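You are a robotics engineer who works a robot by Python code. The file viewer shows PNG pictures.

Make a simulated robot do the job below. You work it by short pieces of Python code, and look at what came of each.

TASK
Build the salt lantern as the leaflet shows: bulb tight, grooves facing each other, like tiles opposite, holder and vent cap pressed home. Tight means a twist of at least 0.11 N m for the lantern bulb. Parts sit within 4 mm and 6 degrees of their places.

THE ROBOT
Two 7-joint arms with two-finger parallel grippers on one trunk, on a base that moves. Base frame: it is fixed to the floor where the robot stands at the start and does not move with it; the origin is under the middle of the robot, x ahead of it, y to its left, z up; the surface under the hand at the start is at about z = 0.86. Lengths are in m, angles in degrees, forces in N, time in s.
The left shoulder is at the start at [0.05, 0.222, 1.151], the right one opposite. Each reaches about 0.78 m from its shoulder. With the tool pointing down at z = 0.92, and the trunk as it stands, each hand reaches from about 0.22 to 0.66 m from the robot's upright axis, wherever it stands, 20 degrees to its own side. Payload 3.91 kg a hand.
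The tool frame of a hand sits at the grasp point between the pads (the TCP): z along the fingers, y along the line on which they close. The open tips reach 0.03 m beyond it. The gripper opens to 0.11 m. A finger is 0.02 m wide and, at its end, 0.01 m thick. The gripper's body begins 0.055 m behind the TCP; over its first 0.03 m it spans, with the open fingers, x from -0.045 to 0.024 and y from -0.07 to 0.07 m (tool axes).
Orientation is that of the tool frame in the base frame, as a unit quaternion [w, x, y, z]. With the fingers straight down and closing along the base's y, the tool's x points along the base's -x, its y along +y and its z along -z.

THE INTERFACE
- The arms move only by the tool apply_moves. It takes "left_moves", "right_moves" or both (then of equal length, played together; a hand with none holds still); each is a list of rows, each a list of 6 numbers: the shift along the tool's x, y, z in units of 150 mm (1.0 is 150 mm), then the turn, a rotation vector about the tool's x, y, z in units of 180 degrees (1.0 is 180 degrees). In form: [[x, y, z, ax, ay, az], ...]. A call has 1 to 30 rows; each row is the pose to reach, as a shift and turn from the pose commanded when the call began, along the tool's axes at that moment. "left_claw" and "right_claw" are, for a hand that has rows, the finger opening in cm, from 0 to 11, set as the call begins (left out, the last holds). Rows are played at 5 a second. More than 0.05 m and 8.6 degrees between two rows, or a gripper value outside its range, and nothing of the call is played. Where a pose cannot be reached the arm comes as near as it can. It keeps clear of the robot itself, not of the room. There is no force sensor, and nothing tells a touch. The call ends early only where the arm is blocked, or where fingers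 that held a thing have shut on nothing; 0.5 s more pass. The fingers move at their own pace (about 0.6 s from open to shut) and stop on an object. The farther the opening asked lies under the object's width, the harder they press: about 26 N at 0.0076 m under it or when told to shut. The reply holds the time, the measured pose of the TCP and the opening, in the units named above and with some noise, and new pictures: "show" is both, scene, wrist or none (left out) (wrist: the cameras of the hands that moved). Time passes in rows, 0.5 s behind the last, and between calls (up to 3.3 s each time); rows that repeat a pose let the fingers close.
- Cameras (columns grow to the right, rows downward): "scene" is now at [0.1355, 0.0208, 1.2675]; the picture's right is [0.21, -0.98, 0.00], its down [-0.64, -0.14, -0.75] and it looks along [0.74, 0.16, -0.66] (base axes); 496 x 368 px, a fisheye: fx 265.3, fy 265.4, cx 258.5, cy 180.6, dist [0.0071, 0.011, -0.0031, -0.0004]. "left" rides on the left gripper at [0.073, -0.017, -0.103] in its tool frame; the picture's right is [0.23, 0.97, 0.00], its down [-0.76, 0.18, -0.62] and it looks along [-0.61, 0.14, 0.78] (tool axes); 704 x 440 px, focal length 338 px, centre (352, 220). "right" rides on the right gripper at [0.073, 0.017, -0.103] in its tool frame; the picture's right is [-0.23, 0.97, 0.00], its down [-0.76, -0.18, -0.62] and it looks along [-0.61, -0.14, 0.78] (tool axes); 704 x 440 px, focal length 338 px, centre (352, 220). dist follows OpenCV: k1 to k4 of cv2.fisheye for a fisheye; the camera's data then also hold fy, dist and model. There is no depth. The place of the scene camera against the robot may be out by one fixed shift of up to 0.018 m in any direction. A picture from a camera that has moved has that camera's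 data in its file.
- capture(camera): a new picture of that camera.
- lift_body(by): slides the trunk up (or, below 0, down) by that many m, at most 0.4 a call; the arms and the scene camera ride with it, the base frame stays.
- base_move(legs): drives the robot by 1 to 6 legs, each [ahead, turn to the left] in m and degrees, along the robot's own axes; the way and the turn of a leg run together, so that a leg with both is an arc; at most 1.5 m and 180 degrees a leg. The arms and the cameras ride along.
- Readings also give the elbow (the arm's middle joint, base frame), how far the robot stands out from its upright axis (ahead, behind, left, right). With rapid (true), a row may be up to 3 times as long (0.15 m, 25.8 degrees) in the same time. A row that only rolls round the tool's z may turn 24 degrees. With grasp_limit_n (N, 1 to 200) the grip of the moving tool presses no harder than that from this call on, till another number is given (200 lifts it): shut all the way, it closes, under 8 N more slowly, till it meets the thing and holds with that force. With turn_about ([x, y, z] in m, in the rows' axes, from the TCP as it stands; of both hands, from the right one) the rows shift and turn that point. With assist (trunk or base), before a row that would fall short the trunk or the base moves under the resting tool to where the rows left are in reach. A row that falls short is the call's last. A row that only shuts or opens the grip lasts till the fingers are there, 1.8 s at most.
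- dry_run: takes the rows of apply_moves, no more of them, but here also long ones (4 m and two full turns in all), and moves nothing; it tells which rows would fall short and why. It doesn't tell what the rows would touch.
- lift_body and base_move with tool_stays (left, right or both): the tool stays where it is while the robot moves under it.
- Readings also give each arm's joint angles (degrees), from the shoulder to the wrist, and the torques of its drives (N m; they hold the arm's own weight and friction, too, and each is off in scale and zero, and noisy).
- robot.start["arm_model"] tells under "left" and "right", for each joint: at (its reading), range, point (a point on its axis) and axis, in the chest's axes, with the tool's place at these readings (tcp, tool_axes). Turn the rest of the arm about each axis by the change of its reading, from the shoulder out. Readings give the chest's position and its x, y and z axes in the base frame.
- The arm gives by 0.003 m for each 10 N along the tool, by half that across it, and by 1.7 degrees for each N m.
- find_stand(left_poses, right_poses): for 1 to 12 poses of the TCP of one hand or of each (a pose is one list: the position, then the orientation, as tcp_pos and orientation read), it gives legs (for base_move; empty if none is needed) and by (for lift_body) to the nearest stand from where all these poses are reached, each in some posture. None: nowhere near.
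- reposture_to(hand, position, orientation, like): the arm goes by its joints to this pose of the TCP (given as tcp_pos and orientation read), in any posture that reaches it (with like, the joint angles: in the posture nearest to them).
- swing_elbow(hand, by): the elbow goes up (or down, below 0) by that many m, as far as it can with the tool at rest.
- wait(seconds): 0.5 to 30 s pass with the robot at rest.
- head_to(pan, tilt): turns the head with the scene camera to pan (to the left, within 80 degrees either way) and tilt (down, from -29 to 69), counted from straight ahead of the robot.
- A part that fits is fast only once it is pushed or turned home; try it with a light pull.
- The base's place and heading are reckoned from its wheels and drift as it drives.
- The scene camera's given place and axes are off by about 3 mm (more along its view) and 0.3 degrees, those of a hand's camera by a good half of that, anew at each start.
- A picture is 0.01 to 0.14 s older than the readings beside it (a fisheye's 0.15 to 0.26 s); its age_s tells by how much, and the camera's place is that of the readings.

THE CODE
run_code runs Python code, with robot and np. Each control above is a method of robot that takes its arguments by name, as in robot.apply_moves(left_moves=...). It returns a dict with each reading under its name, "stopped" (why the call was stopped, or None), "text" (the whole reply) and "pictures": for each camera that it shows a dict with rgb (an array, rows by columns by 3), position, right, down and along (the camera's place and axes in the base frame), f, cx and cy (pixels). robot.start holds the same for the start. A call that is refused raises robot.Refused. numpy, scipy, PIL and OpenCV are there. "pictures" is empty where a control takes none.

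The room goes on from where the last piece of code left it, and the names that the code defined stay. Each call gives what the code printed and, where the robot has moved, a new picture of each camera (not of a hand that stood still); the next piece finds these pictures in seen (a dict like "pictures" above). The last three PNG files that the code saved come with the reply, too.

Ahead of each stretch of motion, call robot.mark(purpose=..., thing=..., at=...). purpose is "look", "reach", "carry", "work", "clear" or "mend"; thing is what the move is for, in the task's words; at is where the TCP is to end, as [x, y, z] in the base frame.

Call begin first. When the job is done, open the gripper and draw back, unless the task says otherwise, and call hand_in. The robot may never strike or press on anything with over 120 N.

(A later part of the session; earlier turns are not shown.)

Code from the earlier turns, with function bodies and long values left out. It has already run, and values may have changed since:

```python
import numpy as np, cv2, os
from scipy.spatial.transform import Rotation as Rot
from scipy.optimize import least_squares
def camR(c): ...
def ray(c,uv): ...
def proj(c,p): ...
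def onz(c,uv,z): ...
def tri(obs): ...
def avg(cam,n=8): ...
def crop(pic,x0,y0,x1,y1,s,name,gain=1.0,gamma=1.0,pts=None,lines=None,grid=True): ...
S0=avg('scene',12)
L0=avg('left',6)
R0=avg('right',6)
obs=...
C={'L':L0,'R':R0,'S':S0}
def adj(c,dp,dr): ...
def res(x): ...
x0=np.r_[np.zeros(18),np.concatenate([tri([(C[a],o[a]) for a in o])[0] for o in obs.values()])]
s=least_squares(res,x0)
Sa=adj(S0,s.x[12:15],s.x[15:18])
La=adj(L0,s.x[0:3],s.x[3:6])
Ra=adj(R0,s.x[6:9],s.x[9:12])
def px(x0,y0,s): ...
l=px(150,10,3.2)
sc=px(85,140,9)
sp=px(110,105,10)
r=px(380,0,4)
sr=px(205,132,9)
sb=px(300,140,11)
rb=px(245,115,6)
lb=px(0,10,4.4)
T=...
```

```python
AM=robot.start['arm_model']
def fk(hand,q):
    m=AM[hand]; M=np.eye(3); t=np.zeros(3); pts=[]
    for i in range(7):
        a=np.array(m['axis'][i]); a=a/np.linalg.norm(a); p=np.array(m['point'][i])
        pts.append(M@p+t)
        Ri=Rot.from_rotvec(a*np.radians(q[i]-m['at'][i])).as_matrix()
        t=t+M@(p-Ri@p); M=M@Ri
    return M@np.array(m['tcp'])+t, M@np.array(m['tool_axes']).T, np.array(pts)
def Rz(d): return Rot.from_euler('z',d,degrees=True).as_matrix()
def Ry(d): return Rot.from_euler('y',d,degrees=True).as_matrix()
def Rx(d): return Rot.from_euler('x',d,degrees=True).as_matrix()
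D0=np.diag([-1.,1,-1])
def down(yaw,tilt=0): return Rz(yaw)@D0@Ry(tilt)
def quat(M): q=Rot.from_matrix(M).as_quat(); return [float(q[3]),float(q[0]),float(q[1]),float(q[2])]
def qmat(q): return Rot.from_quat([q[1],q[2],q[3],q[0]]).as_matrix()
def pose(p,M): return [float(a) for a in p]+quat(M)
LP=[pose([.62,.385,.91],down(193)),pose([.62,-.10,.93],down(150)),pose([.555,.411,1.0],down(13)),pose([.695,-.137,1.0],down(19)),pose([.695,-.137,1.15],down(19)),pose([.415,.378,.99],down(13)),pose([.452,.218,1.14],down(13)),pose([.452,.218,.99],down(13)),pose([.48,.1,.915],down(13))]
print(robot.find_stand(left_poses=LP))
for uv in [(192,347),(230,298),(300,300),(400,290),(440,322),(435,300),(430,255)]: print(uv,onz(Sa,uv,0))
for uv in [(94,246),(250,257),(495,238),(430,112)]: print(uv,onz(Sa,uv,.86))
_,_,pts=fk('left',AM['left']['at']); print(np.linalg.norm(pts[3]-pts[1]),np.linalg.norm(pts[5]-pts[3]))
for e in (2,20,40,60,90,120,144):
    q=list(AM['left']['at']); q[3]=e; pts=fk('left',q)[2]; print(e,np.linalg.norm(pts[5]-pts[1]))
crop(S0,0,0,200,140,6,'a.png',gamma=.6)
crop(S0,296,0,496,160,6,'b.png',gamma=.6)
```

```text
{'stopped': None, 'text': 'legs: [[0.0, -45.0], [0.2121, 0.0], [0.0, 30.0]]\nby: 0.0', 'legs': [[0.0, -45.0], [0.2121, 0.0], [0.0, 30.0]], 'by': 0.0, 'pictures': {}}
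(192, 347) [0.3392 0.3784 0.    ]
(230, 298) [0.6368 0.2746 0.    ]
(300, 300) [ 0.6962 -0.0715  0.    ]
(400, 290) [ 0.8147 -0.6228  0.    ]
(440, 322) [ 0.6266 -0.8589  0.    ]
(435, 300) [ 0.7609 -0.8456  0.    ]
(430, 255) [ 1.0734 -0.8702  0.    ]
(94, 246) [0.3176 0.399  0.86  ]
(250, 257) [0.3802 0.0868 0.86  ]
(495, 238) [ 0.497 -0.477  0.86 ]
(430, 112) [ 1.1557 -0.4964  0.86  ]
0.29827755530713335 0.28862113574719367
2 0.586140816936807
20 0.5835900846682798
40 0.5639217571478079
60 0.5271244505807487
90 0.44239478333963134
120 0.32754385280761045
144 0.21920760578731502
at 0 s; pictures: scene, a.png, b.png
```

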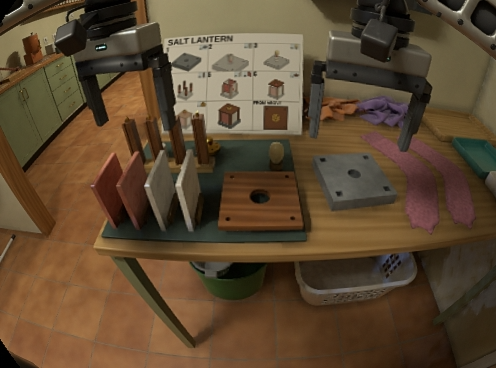

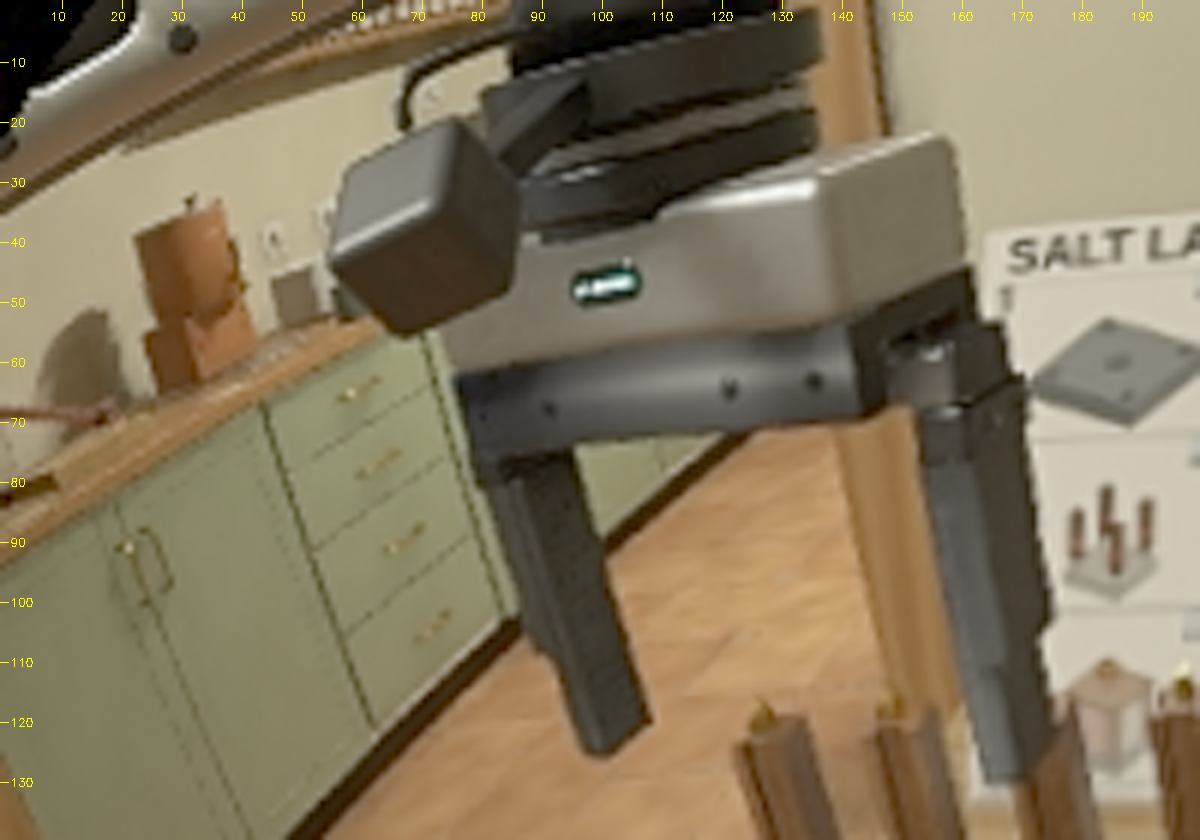

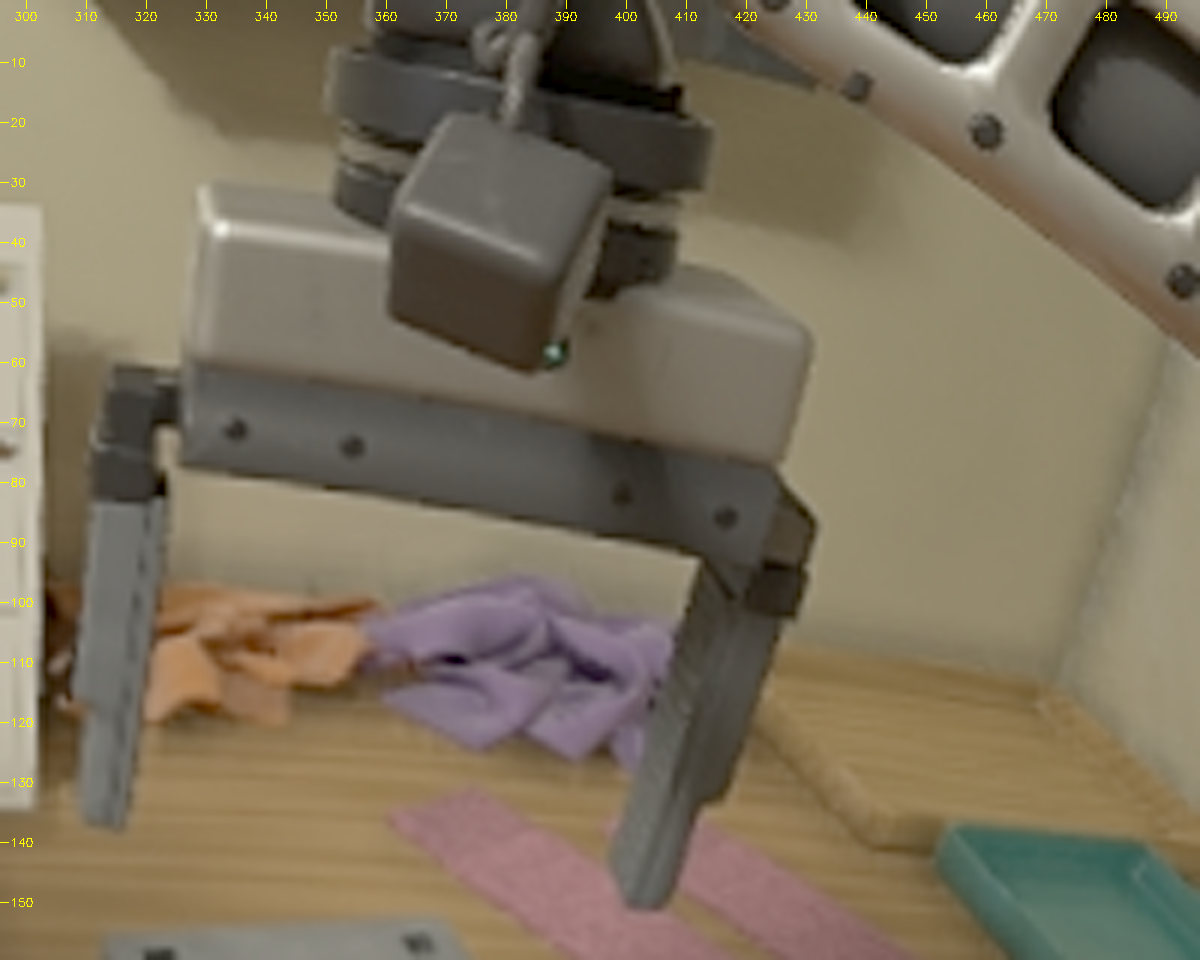

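```python
def ik(hand,p,M,chest,head,q0=None,wc=0.002):
    Rc=Rz(head); pl=Rc.T@(np.array(p)-chest); Ml=Rc.T@M
    rg=np.array(AM[hand]['range']); mid=rg.mean(1); hw=(rg[:,1]-rg[:,0])/2
    q0=np.array(AM[hand]['at'] if q0 is None else q0,float)
    lo=rg[:,0].copy();hi=rg[:,1].copy(); lo[6]=-400;hi[6]=400
    def f(q):
        a,B,_=fk(hand,q)
        return np.r_[(a-pl)*10,Rot.from_matrix(B@Ml.T).as_rotvec()*2,wc*5*(((q-mid)/hw)**4)[:6],wc*(q-q0)[:6]/90]
    s=least_squares(f,np.clip(q0,lo+.1,hi-.1),bounds=(lo,hi),x_scale=50,max_nfev=60)
    a,B,pts=fk(hand,s.x)
    return s.x,np.linalg.norm(a-pl),Rc@pts[3]+chest
tg={'holder':([.62,.385,.91],-167),'holder up':([.62,.385,1.10],-167),'ctr':([.62,-.10,.93],-100),'post4':([.555,.411,1.0],13),'FR':([.695,-.137,1.0],19),'far tile up':([.676,-.08,1.16],19),'right tile up':([.64,-.156,1.16],19),'t4':([.415,.378,.99],13),'t1':([.452,.218,.99],13),'t1up':([.452,.218,1.14],13),'roof':([.48,.1,.915],13)}
for (x,y,h) in [(.15,-.15,-15),(.11,-.07,-30),(.10,-.10,-30),(.13,-.09,-20)]:
    print('stand',x,y,h)
    for k,(p,yw) in tg.items():
        q,e,el=ik('left',p,down(yw),np.array([x,y,1.22]),h)
        print('  ',k,np.round(q),round(e,4),np.round(el,2))
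```

```text
stand 0.15 -0.15 -15
   holder [  58.   88.  -82.   68.   99.  -67. -174.] 0.0 [0.36 0.33 1.21]
   holder up [  55.   93.  -43.   72.   88. -102. -173.] 0.0 [0.34 0.34 1.23]
   ctr [  84.   41. -102.  100.   83.  -76.  -25.] 0.0 [0.53 0.16 1.19]
   post4 [ 62. 106. -77.  82. 100. -77.   4.] 0.0 [0.28 0.35 1.25]
   FR [ 92.  30. -99.  78.  94. -82.  82.] 0.0 [0.55 0.11 1.23]
   far tile up [ 117.   38. -106.   85.  111.  -93.   78.] 0.0 [0.51 0.16 1.33]
   right tile up [ 117.   28. -104.   86.  113.  -91.   89.] 0.0 [0.52 0.11 1.34]
   t4 [ 64. 132. -91. 111. 100. -65.   5.] 0.0 [0.16 0.32 1.3 ]
   t1 [ 62. 120. -82. 135.  88. -69.  44.] 0.0 [0.21 0.34 1.28]
   t1up [ 61. 127. -48. 131. 115. -91.  39.] 0.0 [0.18 0.33 1.31]
   roof [ 54.  90. -83. 136.  68. -70.  78.] 0.0 [0.35 0.33 1.21]
stand 0.11 -0.07 -30
   holder [  58.  104.  -93.   81.  105.  -58. -165.] 0.0 [0.37 0.37 1.25]
   holder up [  49.  116.  -58.   84.  107.  -86. -165.] 0.0 [0.33 0.38 1.3 ]
   ctr [ 82.  48. -99.  97.  83. -77. -20.] 0.0 [0.55 0.17 1.19]
   post4 [ 67. 123. -88.  94. 102. -72.  13.] 0.0 [0.28 0.39 1.28]
   FR [ 91.  38. -98.  74.  93. -83.  85.] 0.0 [0.56 0.12 1.22]
   far tile up [ 118.   46. -108.   83.  109.  -95.   84.] 0.0 [0.54 0.17 1.32]
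   right tile up [ 116.   35. -106.   81.  111.  -93.   93.] 0.0 [0.54 0.11 1.33]
   t4 [ 34. 144. -96. 122. 120. -35.   2.] 0.0 [0.25 0.33 1.41]
   t1 [ 63. 130. -87. 142.  86. -66.  57.] 0.0 [0.25 0.38 1.3 ]
   t1up [ 73. 134. -54. 138. 115. -97.  52.] 0.0 [0.22 0.38 1.29]
   roof [ 51.  94. -83. 139.  66. -68.  93.] 0.0 [0.41 0.36 1.22]
stand 0.1 -0.1 -30
   holder [  59.  102.  -94.   71.  109.  -60. -173.] 0.0 [0.37 0.34 1.24]
   holder up [  49.  113.  -58.   75.  106.  -88. -171.] 0.0 [0.33 0.34 1.29]
   ctr [ 80.  53. -95.  98.  82. -78. -24.] 0.0 [0.53 0.17 1.18]
   post4 [ 68. 120. -89.  85. 103. -73.   6.] 0.0 [0.28 0.36 1.27]
   FR [ 91.  42. -98.  76.  93. -83.  83.] 0.0 [0.55 0.11 1.22]
   far tile up [ 119.   50. -109.   83.  108.  -96.   80.] 0.0 [0.52 0.16 1.31]
   right tile up [ 117.   40. -107.   83.  110.  -94.   90.] 0.0 [0.53 0.11 1.33]
   t4 [ 39. 142. -98. 114. 120. -41.  -2.] 0.0 [0.23 0.31 1.39]
   t1 [ 64. 132. -88. 137.  89. -65.  48.] 0.0 [0.23 0.35 1.3 ]
   t1up [ 74. 135. -57. 133. 113. -97.  45.] 0.0 [0.2  0.35 1.29]
   roof [ 50. 100. -83. 136.  69. -63.  85.] 0.0 [0.38 0.34 1.24]
stand 0.13 -0.09 -20
   holder [  58.   93.  -84.   78.   98.  -65. -164.] 0.0 [0.36 0.38 1.22]
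   holder up [  57.   99.  -50.   82.   94.  -98. -163.] 0.0 [0.33 0.39 1.25]
   ctr [ 82.  37. -97.  93.  83. -78. -22.] 0.0 [0.54 0.17 1.18]
   post4 [ 64. 111. -80.  93.  99. -75.  14.] 0.0 [0.28 0.4  1.26]
   FR [ 91.  26. -99.  70.  94. -83.  83.] 0.0 [0.55 0.11 1.22]
   far tile up [ 116.   34. -106.   79.  111.  -93.   81.] 0.0 [0.52 0.16 1.33]
   right tile up [ 115.   24. -104.   77.  113.  -92.   90.] 0.0 [0.53 0.11 1.33]
   t4 [ 60. 137. -91. 121.  98. -60.  15.] 0.0 [0.16 0.37 1.32]
   t1 [ 61. 118. -80. 141.  86. -69.  58.] 0.0 [0.25 0.39 1.28]
   t1up [ 59. 126. -43. 136. 117. -91.  51.] 0.0 [0.21 0.38 1.32]
   roof [ 58.  84. -86. 136.  67. -74.  89.] 0.0 [0.4  0.36 1.19]
at 0 s; pictures: none, as the robot has not moved
```

```python
robot.mark(purpose='look',thing='floor beside the table',at=robot.start['left_tcp_pos'])
st=robot.head_to(pan=-35,tilt=62)
print(st['text'])
```

```text
time_s: 1.6
left_tcp_pos: [0.3977, 0.2518, 1.1264]
left_orientation: [0.0, -0.001, 1.0, 0.0]
left_grip_width: 0.1099
left_joint angles: [131.4, 54.3, -110.5, 105.6, 116.1, -97.4, 48.7]
left_joint torques: [8.46, -3.76, 5.75, -2.69, 0.03, 0.07, 0.02]
left_elbow: [0.1956, 0.4516, 1.2706]
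right_tcp_pos: [0.4394, -0.0499, 1.1111]
right_orientation: [0.0, 0.0, 1.0, 0.0]
right_grip_width: 0.11
right_joint angles: [101.3, 19.3, -76.4, 87.4, -79.7, 107.5, -109.0]
right_joint torques: [13.91, -0.31, 5.81, -0.94, 0.0, -0.1, -0.16]
right_elbow: [0.3316, -0.3039, 1.2128]
trunk travel left (down, up): [-0.393, 0.089]
robot x, y, heading: [0.0006, 0.0017, -0.2]
stands out: [0.484, 0.293, 0.523, 0.368]
chest position: [-0.0011, -0.0008, 1.1518]
chest axes: [[1.0, 0.0, 0.0], [0.0, 1.0, 0.0], [0.0, 0.0, 1.0]]
head pan, tilt: [-35.0, 62.0]
at 2 s; pictures: scene
```

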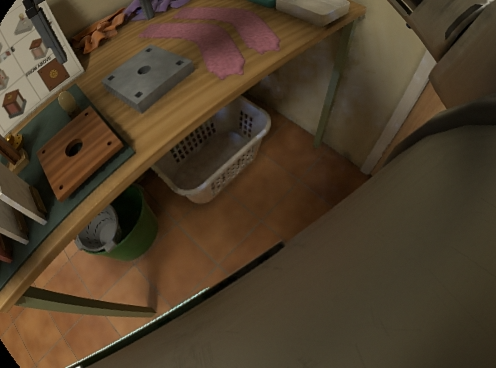

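```python
c=seen['scene']
for uv in [(205,205),(320,145),(365,175),(125,260),(155,312)]: print(uv,onz(c,uv,0))
robot.mark(purpose='reach',thing='holder',at=[0.57,-0.01,1.18])
st=robot.lift_body(by=0.055)
st=robot.base_move(legs=[[0,-50],[0.19,0],[0,35]])
print(st['text'])
st=robot.head_to(pan=42,tilt=44)
print(st['text'])
```

```text
(205, 205) [ 0.6789 -0.1136  0.    ]
(320, 145) [ 0.6246 -0.8468  0.    ]
(365, 175) [ 0.3226 -0.9309  0.    ]
(125, 260) [ 0.6525  0.3933 -0.    ]
(155, 312) [0.3464 0.3745 0.    ]
time_s: 8.4
left_tcp_pos: [0.5726, -0.0018, 1.1809]
left_orientation: [0.0, 0.129, 0.992, 0.0]
left_grip_width: 0.1099
left_joint angles: [131.3, 54.3, -110.3, 105.5, 116.1, -97.4, 48.8]
left_joint torques: [8.34, -3.94, 5.73, -2.85, 0.02, 0.02, 0.02]
left_elbow: [0.4286, 0.2466, 1.3253]
right_tcp_pos: [0.5338, -0.3041, 1.1694]
right_orientation: [0.0, 0.13, 0.991, 0.0]
right_grip_width: 0.11
right_joint angles: [101.5, 19.4, -76.4, 87.4, -79.5, 107.6, -109.0]
right_joint torques: [13.35, 0.06, 6.05, -0.74, 0.04, -0.17, -0.16]
right_elbow: [0.3654, -0.5179, 1.2661]
trunk travel left (down, up): [-0.448, 0.035]
robot x, y, heading: [0.1202, -0.141, -14.9]
stands out: [0.483, 0.293, 0.522, 0.368]
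chest position: [0.1237, -0.142, 1.2054]
chest axes: [[0.9664, -0.2571, -0.0001], [0.2571, 0.9664, 0.0003], [0.0, -0.0004, 1.0]]
head pan, tilt: [-35.0, 62.0]
time_s: 10.3
left_tcp_pos: [0.5726, -0.0017, 1.181]
left_orientation: [0.0, 0.129, 0.992, 0.0]
left_grip_width: 0.1099
left_joint angles: [131.3, 54.3, -110.3, 105.5, 116.1, -97.5, 48.8]
left_joint torques: [8.42, -3.55, 5.71, -2.68, 0.02, 0.07, 0.01]
left_elbow: [0.4269, 0.2478, 1.3266]
right_tcp_pos: [0.5332, -0.3023, 1.1687]
right_orientation: [0.0, 0.13, 0.991, 0.0]
right_grip_width: 0.11
right_joint angles: [101.5, 19.4, -76.4, 87.4, -79.5, 107.6, -109.0]
right_joint torques: [13.88, -0.14, 5.85, -0.87, 0.0, -0.11, -0.16]
right_elbow: [0.3654, -0.5179, 1.2661]
trunk travel left (down, up): [-0.448, 0.035]
robot x, y, heading: [0.1202, -0.1409, -14.9]
stands out: [0.483, 0.293, 0.522, 0.368]
chest position: [0.1236, -0.1416, 1.2054]
chest axes: [[0.9665, -0.2566, 0.0], [0.2566, 0.9665, 0.0], [0.0, 0.0, 1.0]]
head pan, tilt: [41.9, 44.0]
at 10 s; pictures: scene, right, left
```

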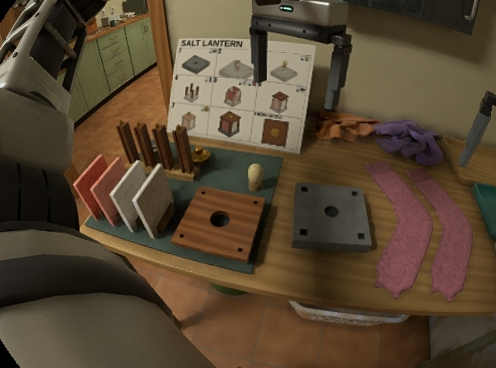

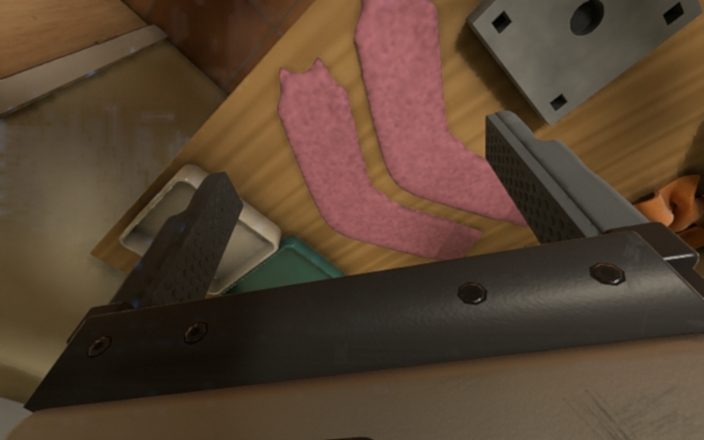

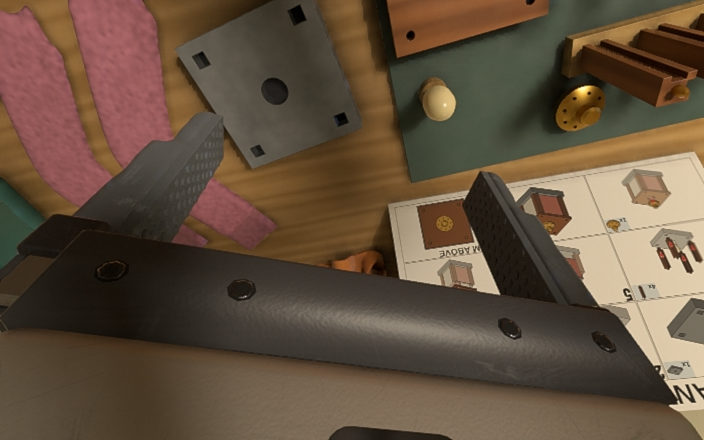

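```python
S1=avg('scene',10);L1=avg('left',6);R1=avg('right',6)
L1['st']=st;R1['st']=st
crop(S1,105,110,225,190,10,'a.png',gain=1.3,gamma=.7)
crop(L1,540,0,704,140,7,'b.png',gamma=.7)
crop(S1,160,30,325,160,7,'c.png',gain=1.3)
print(S1['position'],proj(S1,[.62,.385,.9]))
```

```text
[ 0.2466 -0.1086  1.3171] [160.0331 148.6323]
at 10 s; pictures: a.png, b.png, c.png
```

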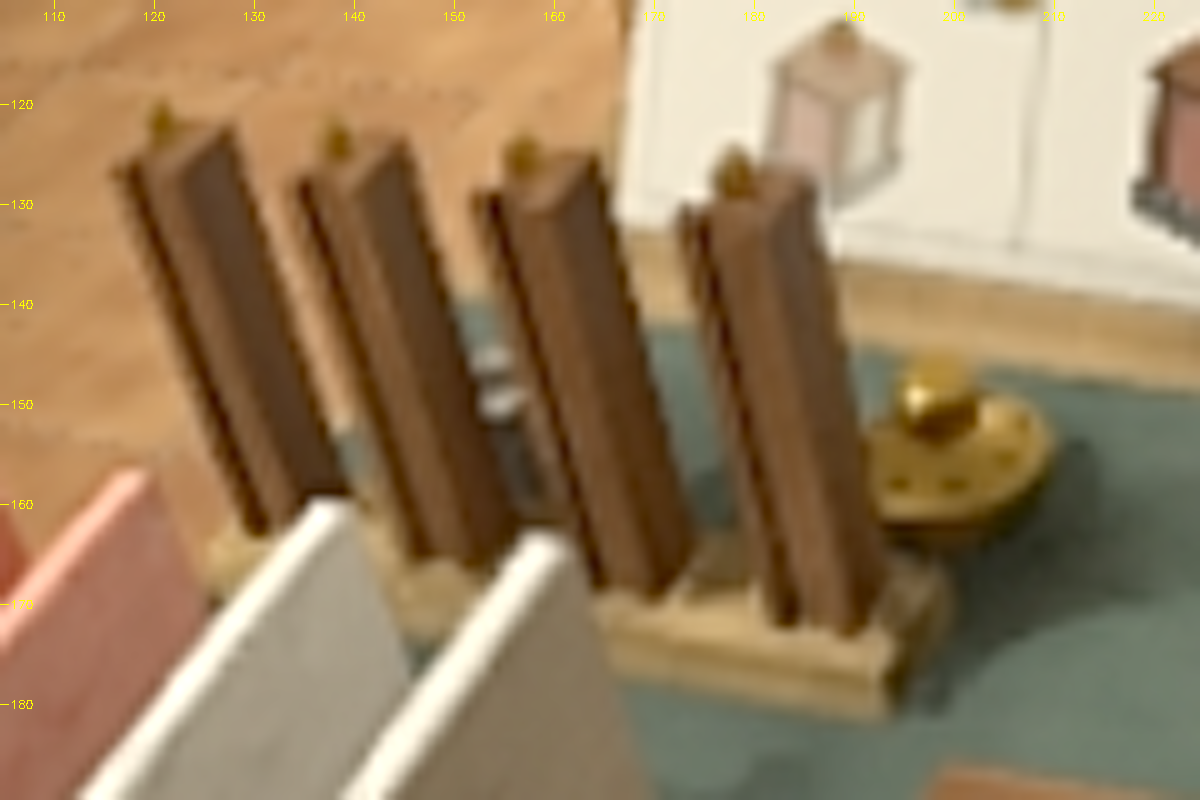

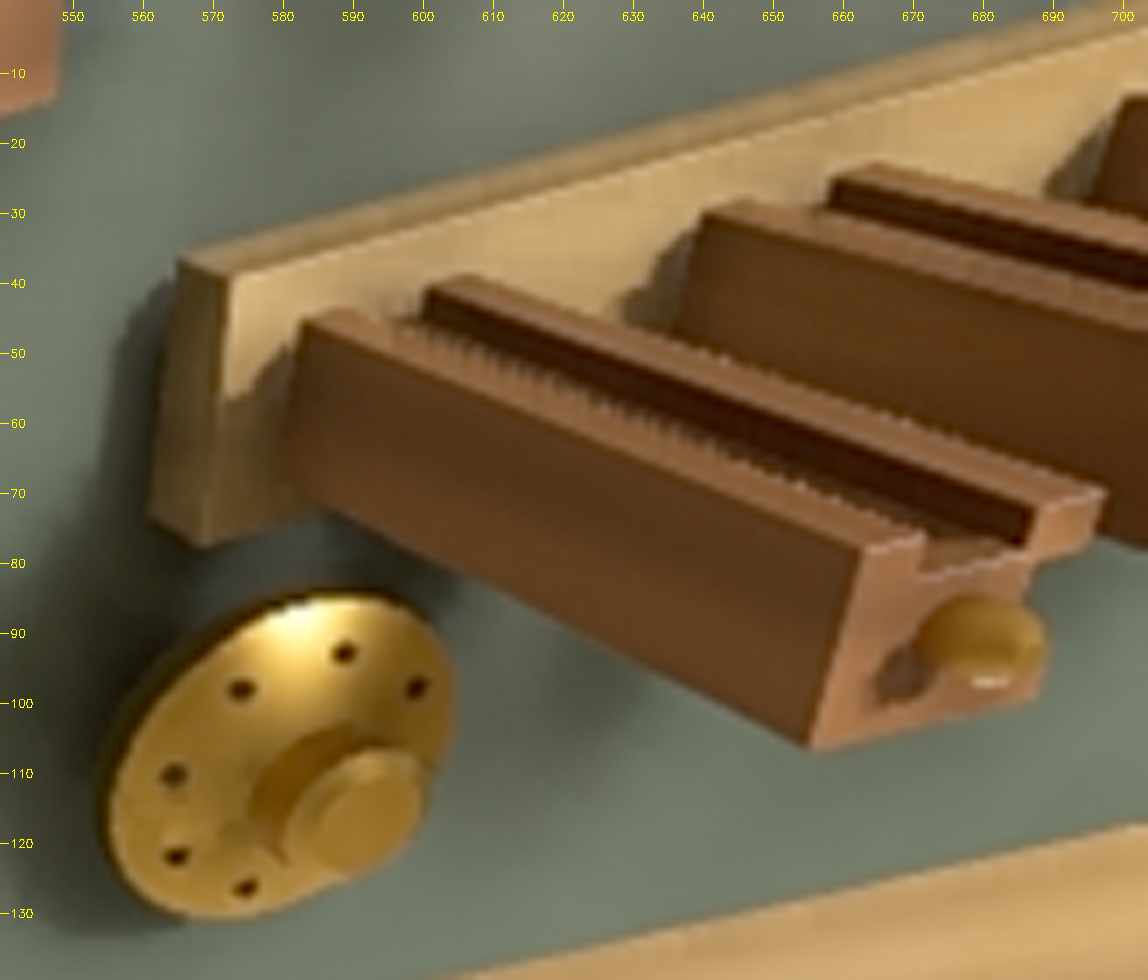

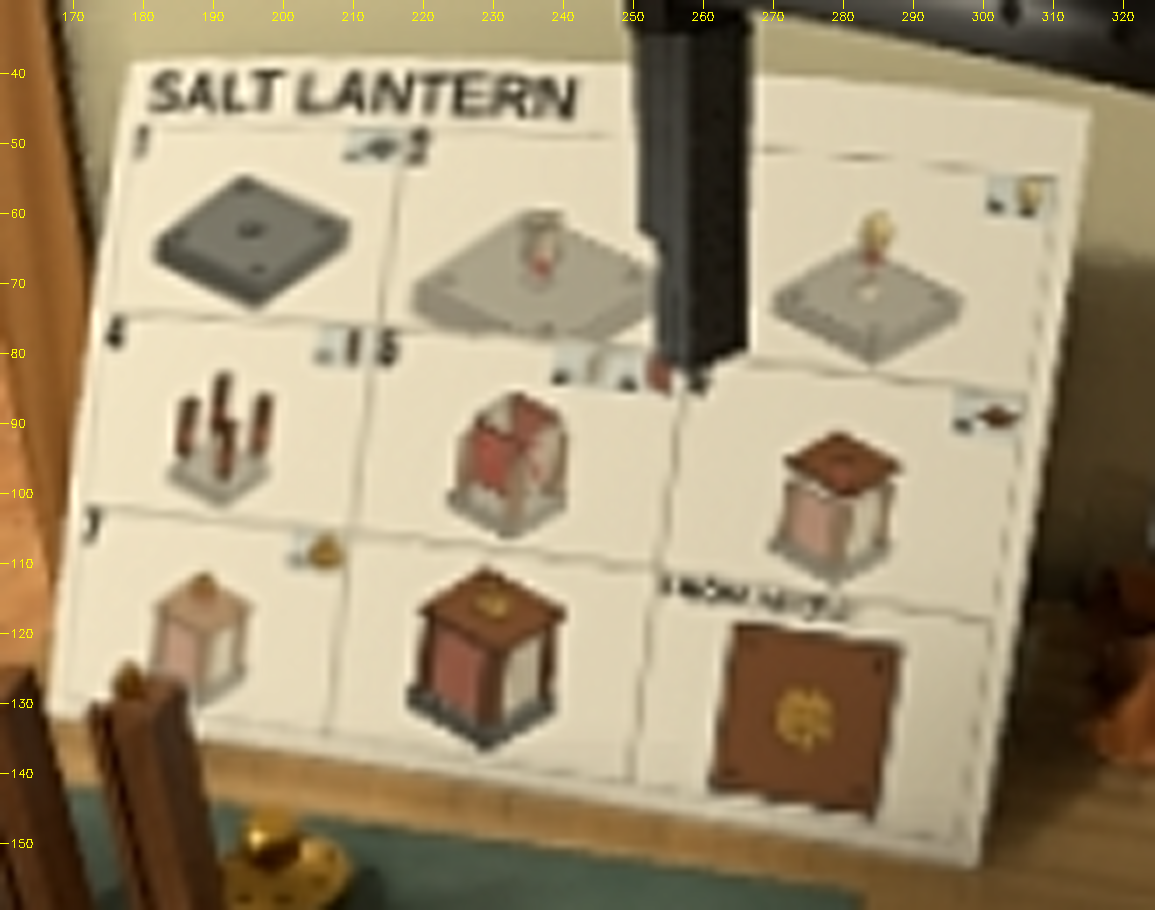

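```python
from scipy.spatial.transform import Slerp
import time
def meas(h,s=None):
    s=s or st; return np.array(s[h+'_tcp_pos']),qmat(s[h+'_orientation'])
CMD={h:meas(h) for h in ('left','right')}
def path(h,wps,v=.04,w=7.5,blend=.04,ease=True,n=None):
    P=[CMD[h][0]]+[np.array(a[0],float) for a in wps]; Ms=[CMD[h][1]]
    for a in wps: Ms.append(Ms[-1] if a[1] is None else a[1])
    vs=[a[2] if len(a)>2 else v for a in wps]
    T=[0]
    for i in range(len(wps)):
        d=np.linalg.norm(P[i+1]-P[i]); an=np.degrees(Rot.from_matrix(Ms[i].T@Ms[i+1]).magnitude())
        T.append(T[-1]+max(d/vs[i],an/w,1e-3))
    T=np.array(T); P=np.array(P); sl=Slerp(T,Rot.from_matrix(np.array(Ms)))
    lin=lambda t:np.array([np.interp(t,T,P[:,k]) for k in range(3)])
    def pos(t):
        for i in range(1,len(T)-1):
            d0=np.linalg.norm(P[i]-P[i-1])+1e-9; d1=np.linalg.norm(P[i+1]-P[i])+1e-9
            a=min(.5,blend/d0)*(T[i]-T[i-1]); b=min(.5,blend/d1)*(T[i+1]-T[i])
            if T[i]-a<t<T[i]+b:
                s=(t-T[i]+a)/(a+b); return (1-s)**2*lin(T[i]-a)+2*s*(1-s)*P[i]+s*s*lin(T[i]+b)
        return lin(t)
    if n is None: n=max(1,int(np.ceil(T[-1]+(1.0 if ease else 0))))
    wts=np.ones(n)
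    if ease and n>=2: wts[0]=.5; wts[-1]=.5
    ts=np.minimum(np.cumsum(wts)/wts.sum()*T[-1],T[-1])
    return [(pos(t),sl(t).as_matrix()) for t in ts]
def rows(h,ps):
    p0,M0=CMD[h]
    return [[float(x) for x in np.r_[M0.T@(p-p0)/.15,Rot.from_matrix(M0.T@M).as_rotvec()/np.pi]] for p,M in ps]
def ypr(M):
    return np.round(Rot.from_matrix(M@D0).as_euler('ZYX',degrees=True),2)
def rep(h):
    p,M=meas(h)
    print(h,'t',st['time_s'],'tcp',p,'err mm',np.round((p-CMD[h][0])*1e3,1),'ypr',ypr(M),'cmd',ypr(CMD[h][1]),'grip',st[h+'_grip_width'],'\n   q',st[h+'_joint angles'],'tau',st[h+'_joint torques'],'chest',st['chest position'],'STOP' if st['stopped'] else '',st['stopped'] or '')
LOG=[]
def play(h,ps,claw=None,quiet=False,**kw):
    global st
    for i in range(0,len(ps),30):
        part=ps[i:i+30]
        a={h+'_moves':rows(h,part)}
        if claw is not None and i==0: a[h+'_claw']=claw
        st=robot.apply_moves(**a,**kw); CMD[h]=part[-1]; LOG.append((h,CMD[h],st))
        if st['stopped']: print(st['text']); break
    if not quiet: rep(h)
    return not st['stopped']
def go(h,wps,claw=None,v=.04,w=7.5,blend=.04,n=None,ease=True,**kw): return play(h,path(h,wps,v,w,blend,ease,n),claw,**kw)
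def dry(h,wps,**k):
    ps=path(h,wps,**k); N=len(ps)
    if N>30: ps=[ps[int(i)] for i in np.linspace(0,N-1,30)]
    print(N,'rows;',robot.dry_run(**{h+'_moves':rows(h,ps)})['text'])
def grip(h,claw,**kw): return play(h,[CMD[h]],claw,**kw)
def shot(h,n=5):
    c=avg(h,n); c['st']=st; return c
S1a=adj(S1,Rz(-15)@s.x[12:15],np.zeros(3))
print(tri([(Sa,(160,144.5)),(S1a,(154,147))]))
W=[([.615,.385,1.09],down(13,18))]
dry('left',W)
robot.mark(purpose='reach',thing='holder',at=[.62,.39,.915])
go('left',W,claw=5.0)
```

```text
(array([0.5818, 0.3541, 0.9332]), [array([-0.3, -0.6]), array([0.2, 0.6])])
11 rows; every row is in reach
left t 13.0 tcp [0.6136 0.3855 1.0898] err mm [-1.4  0.5 -0.2] ypr [13.36 18.08 -0.08] cmd [13. 18.  0.] grip 0.0495 
   q [117.9, 71.1, -121.3, 42.2, 98.5, -111.4, -3.0] tau [7.72, -5.81, 3.92, -0.77, -0.09, -0.14, 0.06] chest [0.123, -0.1422, 1.2069]
at 13 s; pictures: scene, left
```

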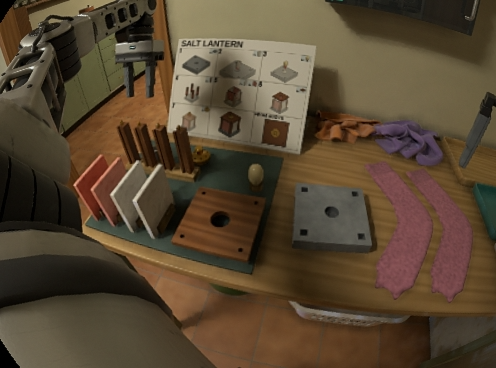

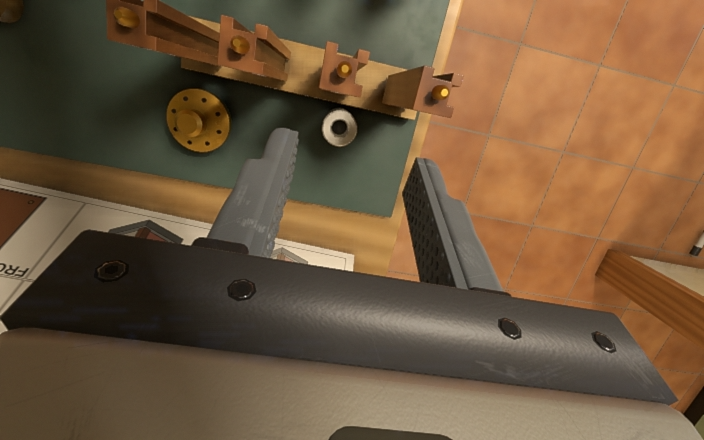

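```python
L2=shot('left');S2=avg('scene',8)
crop(L2,300,30,470,160,7.5,'a.png',gamma=.7)
crop(L2,95,0,300,160,6,'b.png',gamma=.7)
crop(L1,165,0,470,185,4.2,'c.png',gamma=.7)
```

```text
at 13 s; pictures: a.png, b.png, c.png
```

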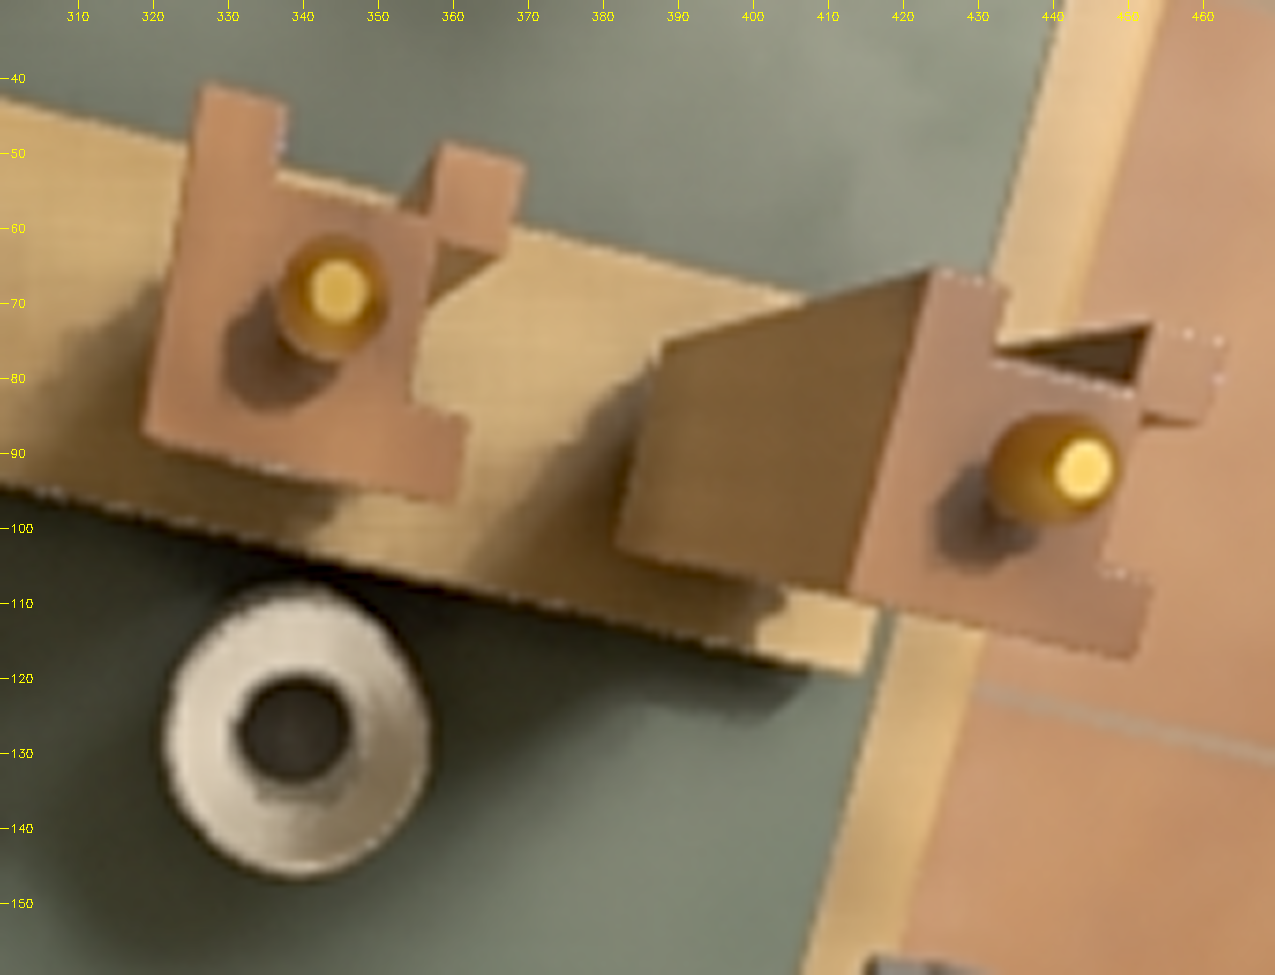

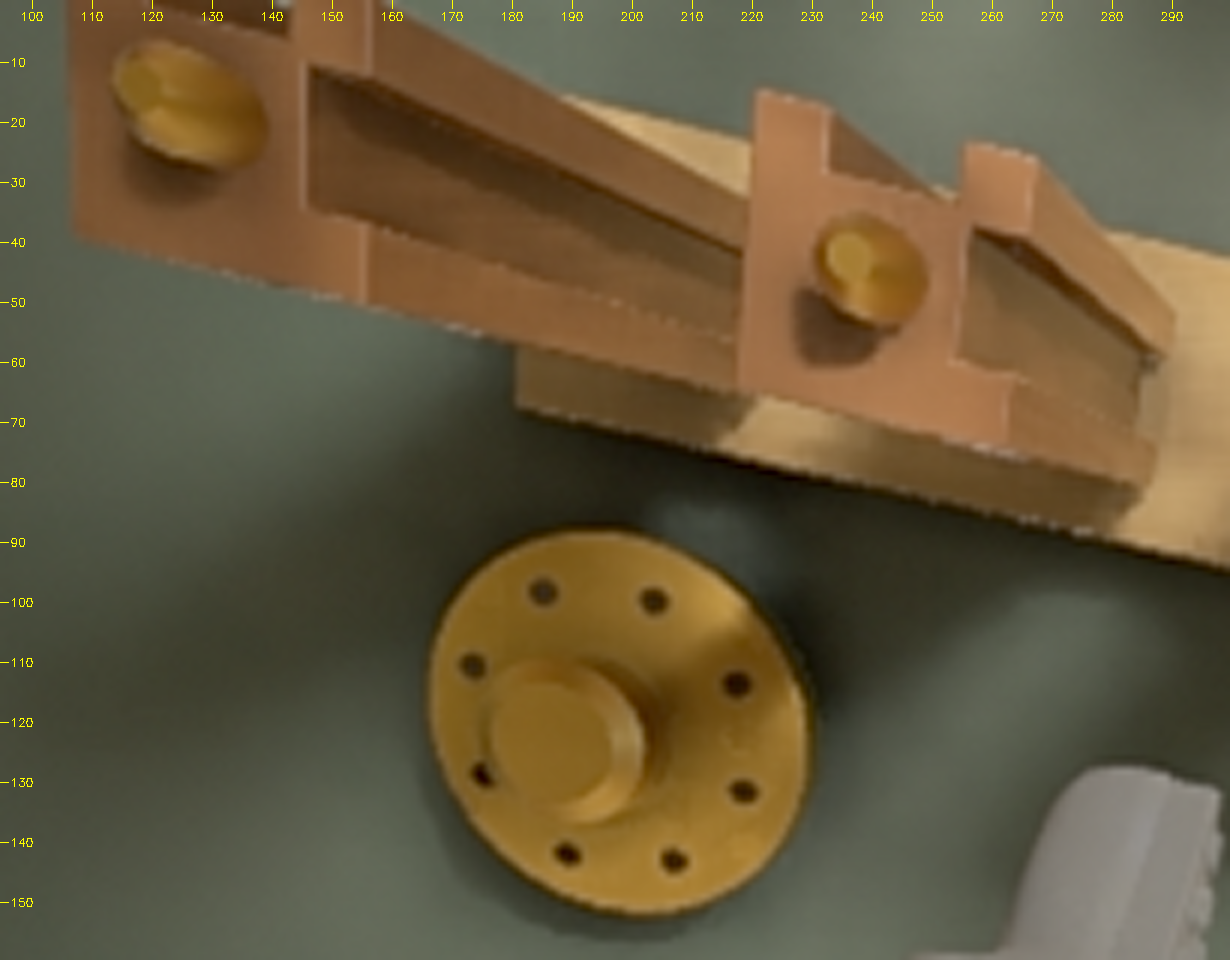

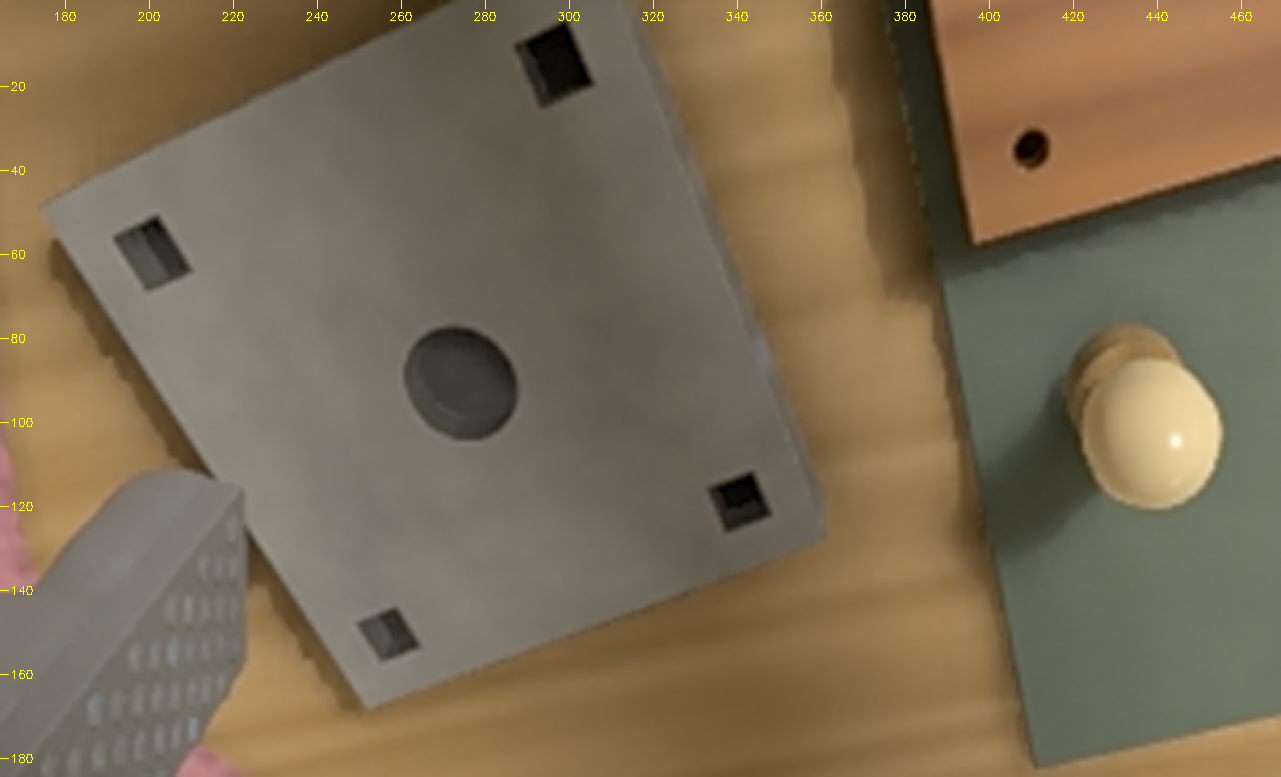

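```python
PIC={'L0':L0,'R0':R0,'S0':S0,'L1':L1,'R1':R1,'S1':S1,'L2':L2,'S2':S2}
OB={}
def ob(pic,**kw):
    for k,uv in kw.items(): OB.setdefault(k,{})[pic]=tuple(uv)
for k,o in obs.items():
    for a in o: ob(a+'0',**{k:o[a]})
ob('L0',t1n=l(437,228),t1f=l(479,605),t2n=l(688,228),t2f=l(682,605),t3n=l(944,228),t3f=l(883,606),t4n=l(1196,230),rackNRt=l(473,616),p1NRb=l(501,636),baseNLb=lb(243,389),baseNLt=lb(160,431),roofNRc=lb(298,125),roofFLc=lb(1166,766),p4NR=l(1000,879),p4NL=l(1069,877))
ob('S0',t1n=sc(840,408),t1f=sc(940,88),t2n=sc(557,410),t2f=sc(698,92),t3n=sc(300,410),t3f=sc(470,102),t4n=sc(70,411),baseNLb=sb(345,783),baseNLt=sb(368,680),bulb=sr(643,180))
ob('R0',rackNRt=r(1047,541),p1NRb=r(1098,555),baseNLb=rb(739,90),baseNLt=rb(748,156),roofNRc=r(141,187),roofFLc=r(934,496),roofFRc=r(326,732),baseNRt=rb(64,545),baseFLt=rb(1114,733),knob=r(1169,807))
a=px(540,0,7); ob('L1',rackNRt=a(231,279),p1NRb=a(304,322),p1NR=a(866,549),p1FR=a(809,751),p1NL=a(1106,489),p1FL=a(1036,699),knob=a(370,822),pin1=a(1029,648))
a=px(165,0,4.2); ob('L1',bNL=a(554,64),bNR=a(153,254),bFL=a(739,501),bFR=a(389,634),bC=a(461,383),roofFR=a(1031,149),roofFRc=a(974,244),baseNRt=a(41,207),baseFLt=a(828,537),bulb=a(1151,434))
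a=px(95,0,6); ob('L2',p1FR=a(73,238),p1FL=a(366,308),pin1=a(138,91),knob=a(552,745))
a=px(300,30,7.5); ob('L2',p4NR=a(933,266),p4NL=a(1228,337))
crop(S2,160,150,385,275,5.5,'a.png',gamma=.7)
crop(R1,460,0,704,135,5,'b.png',gamma=.7)
crop(S2,135,130,180,175,22,'c.png',gamma=.6)
```

```text
at 13 s; pictures: a.png, b.png, c.png
```

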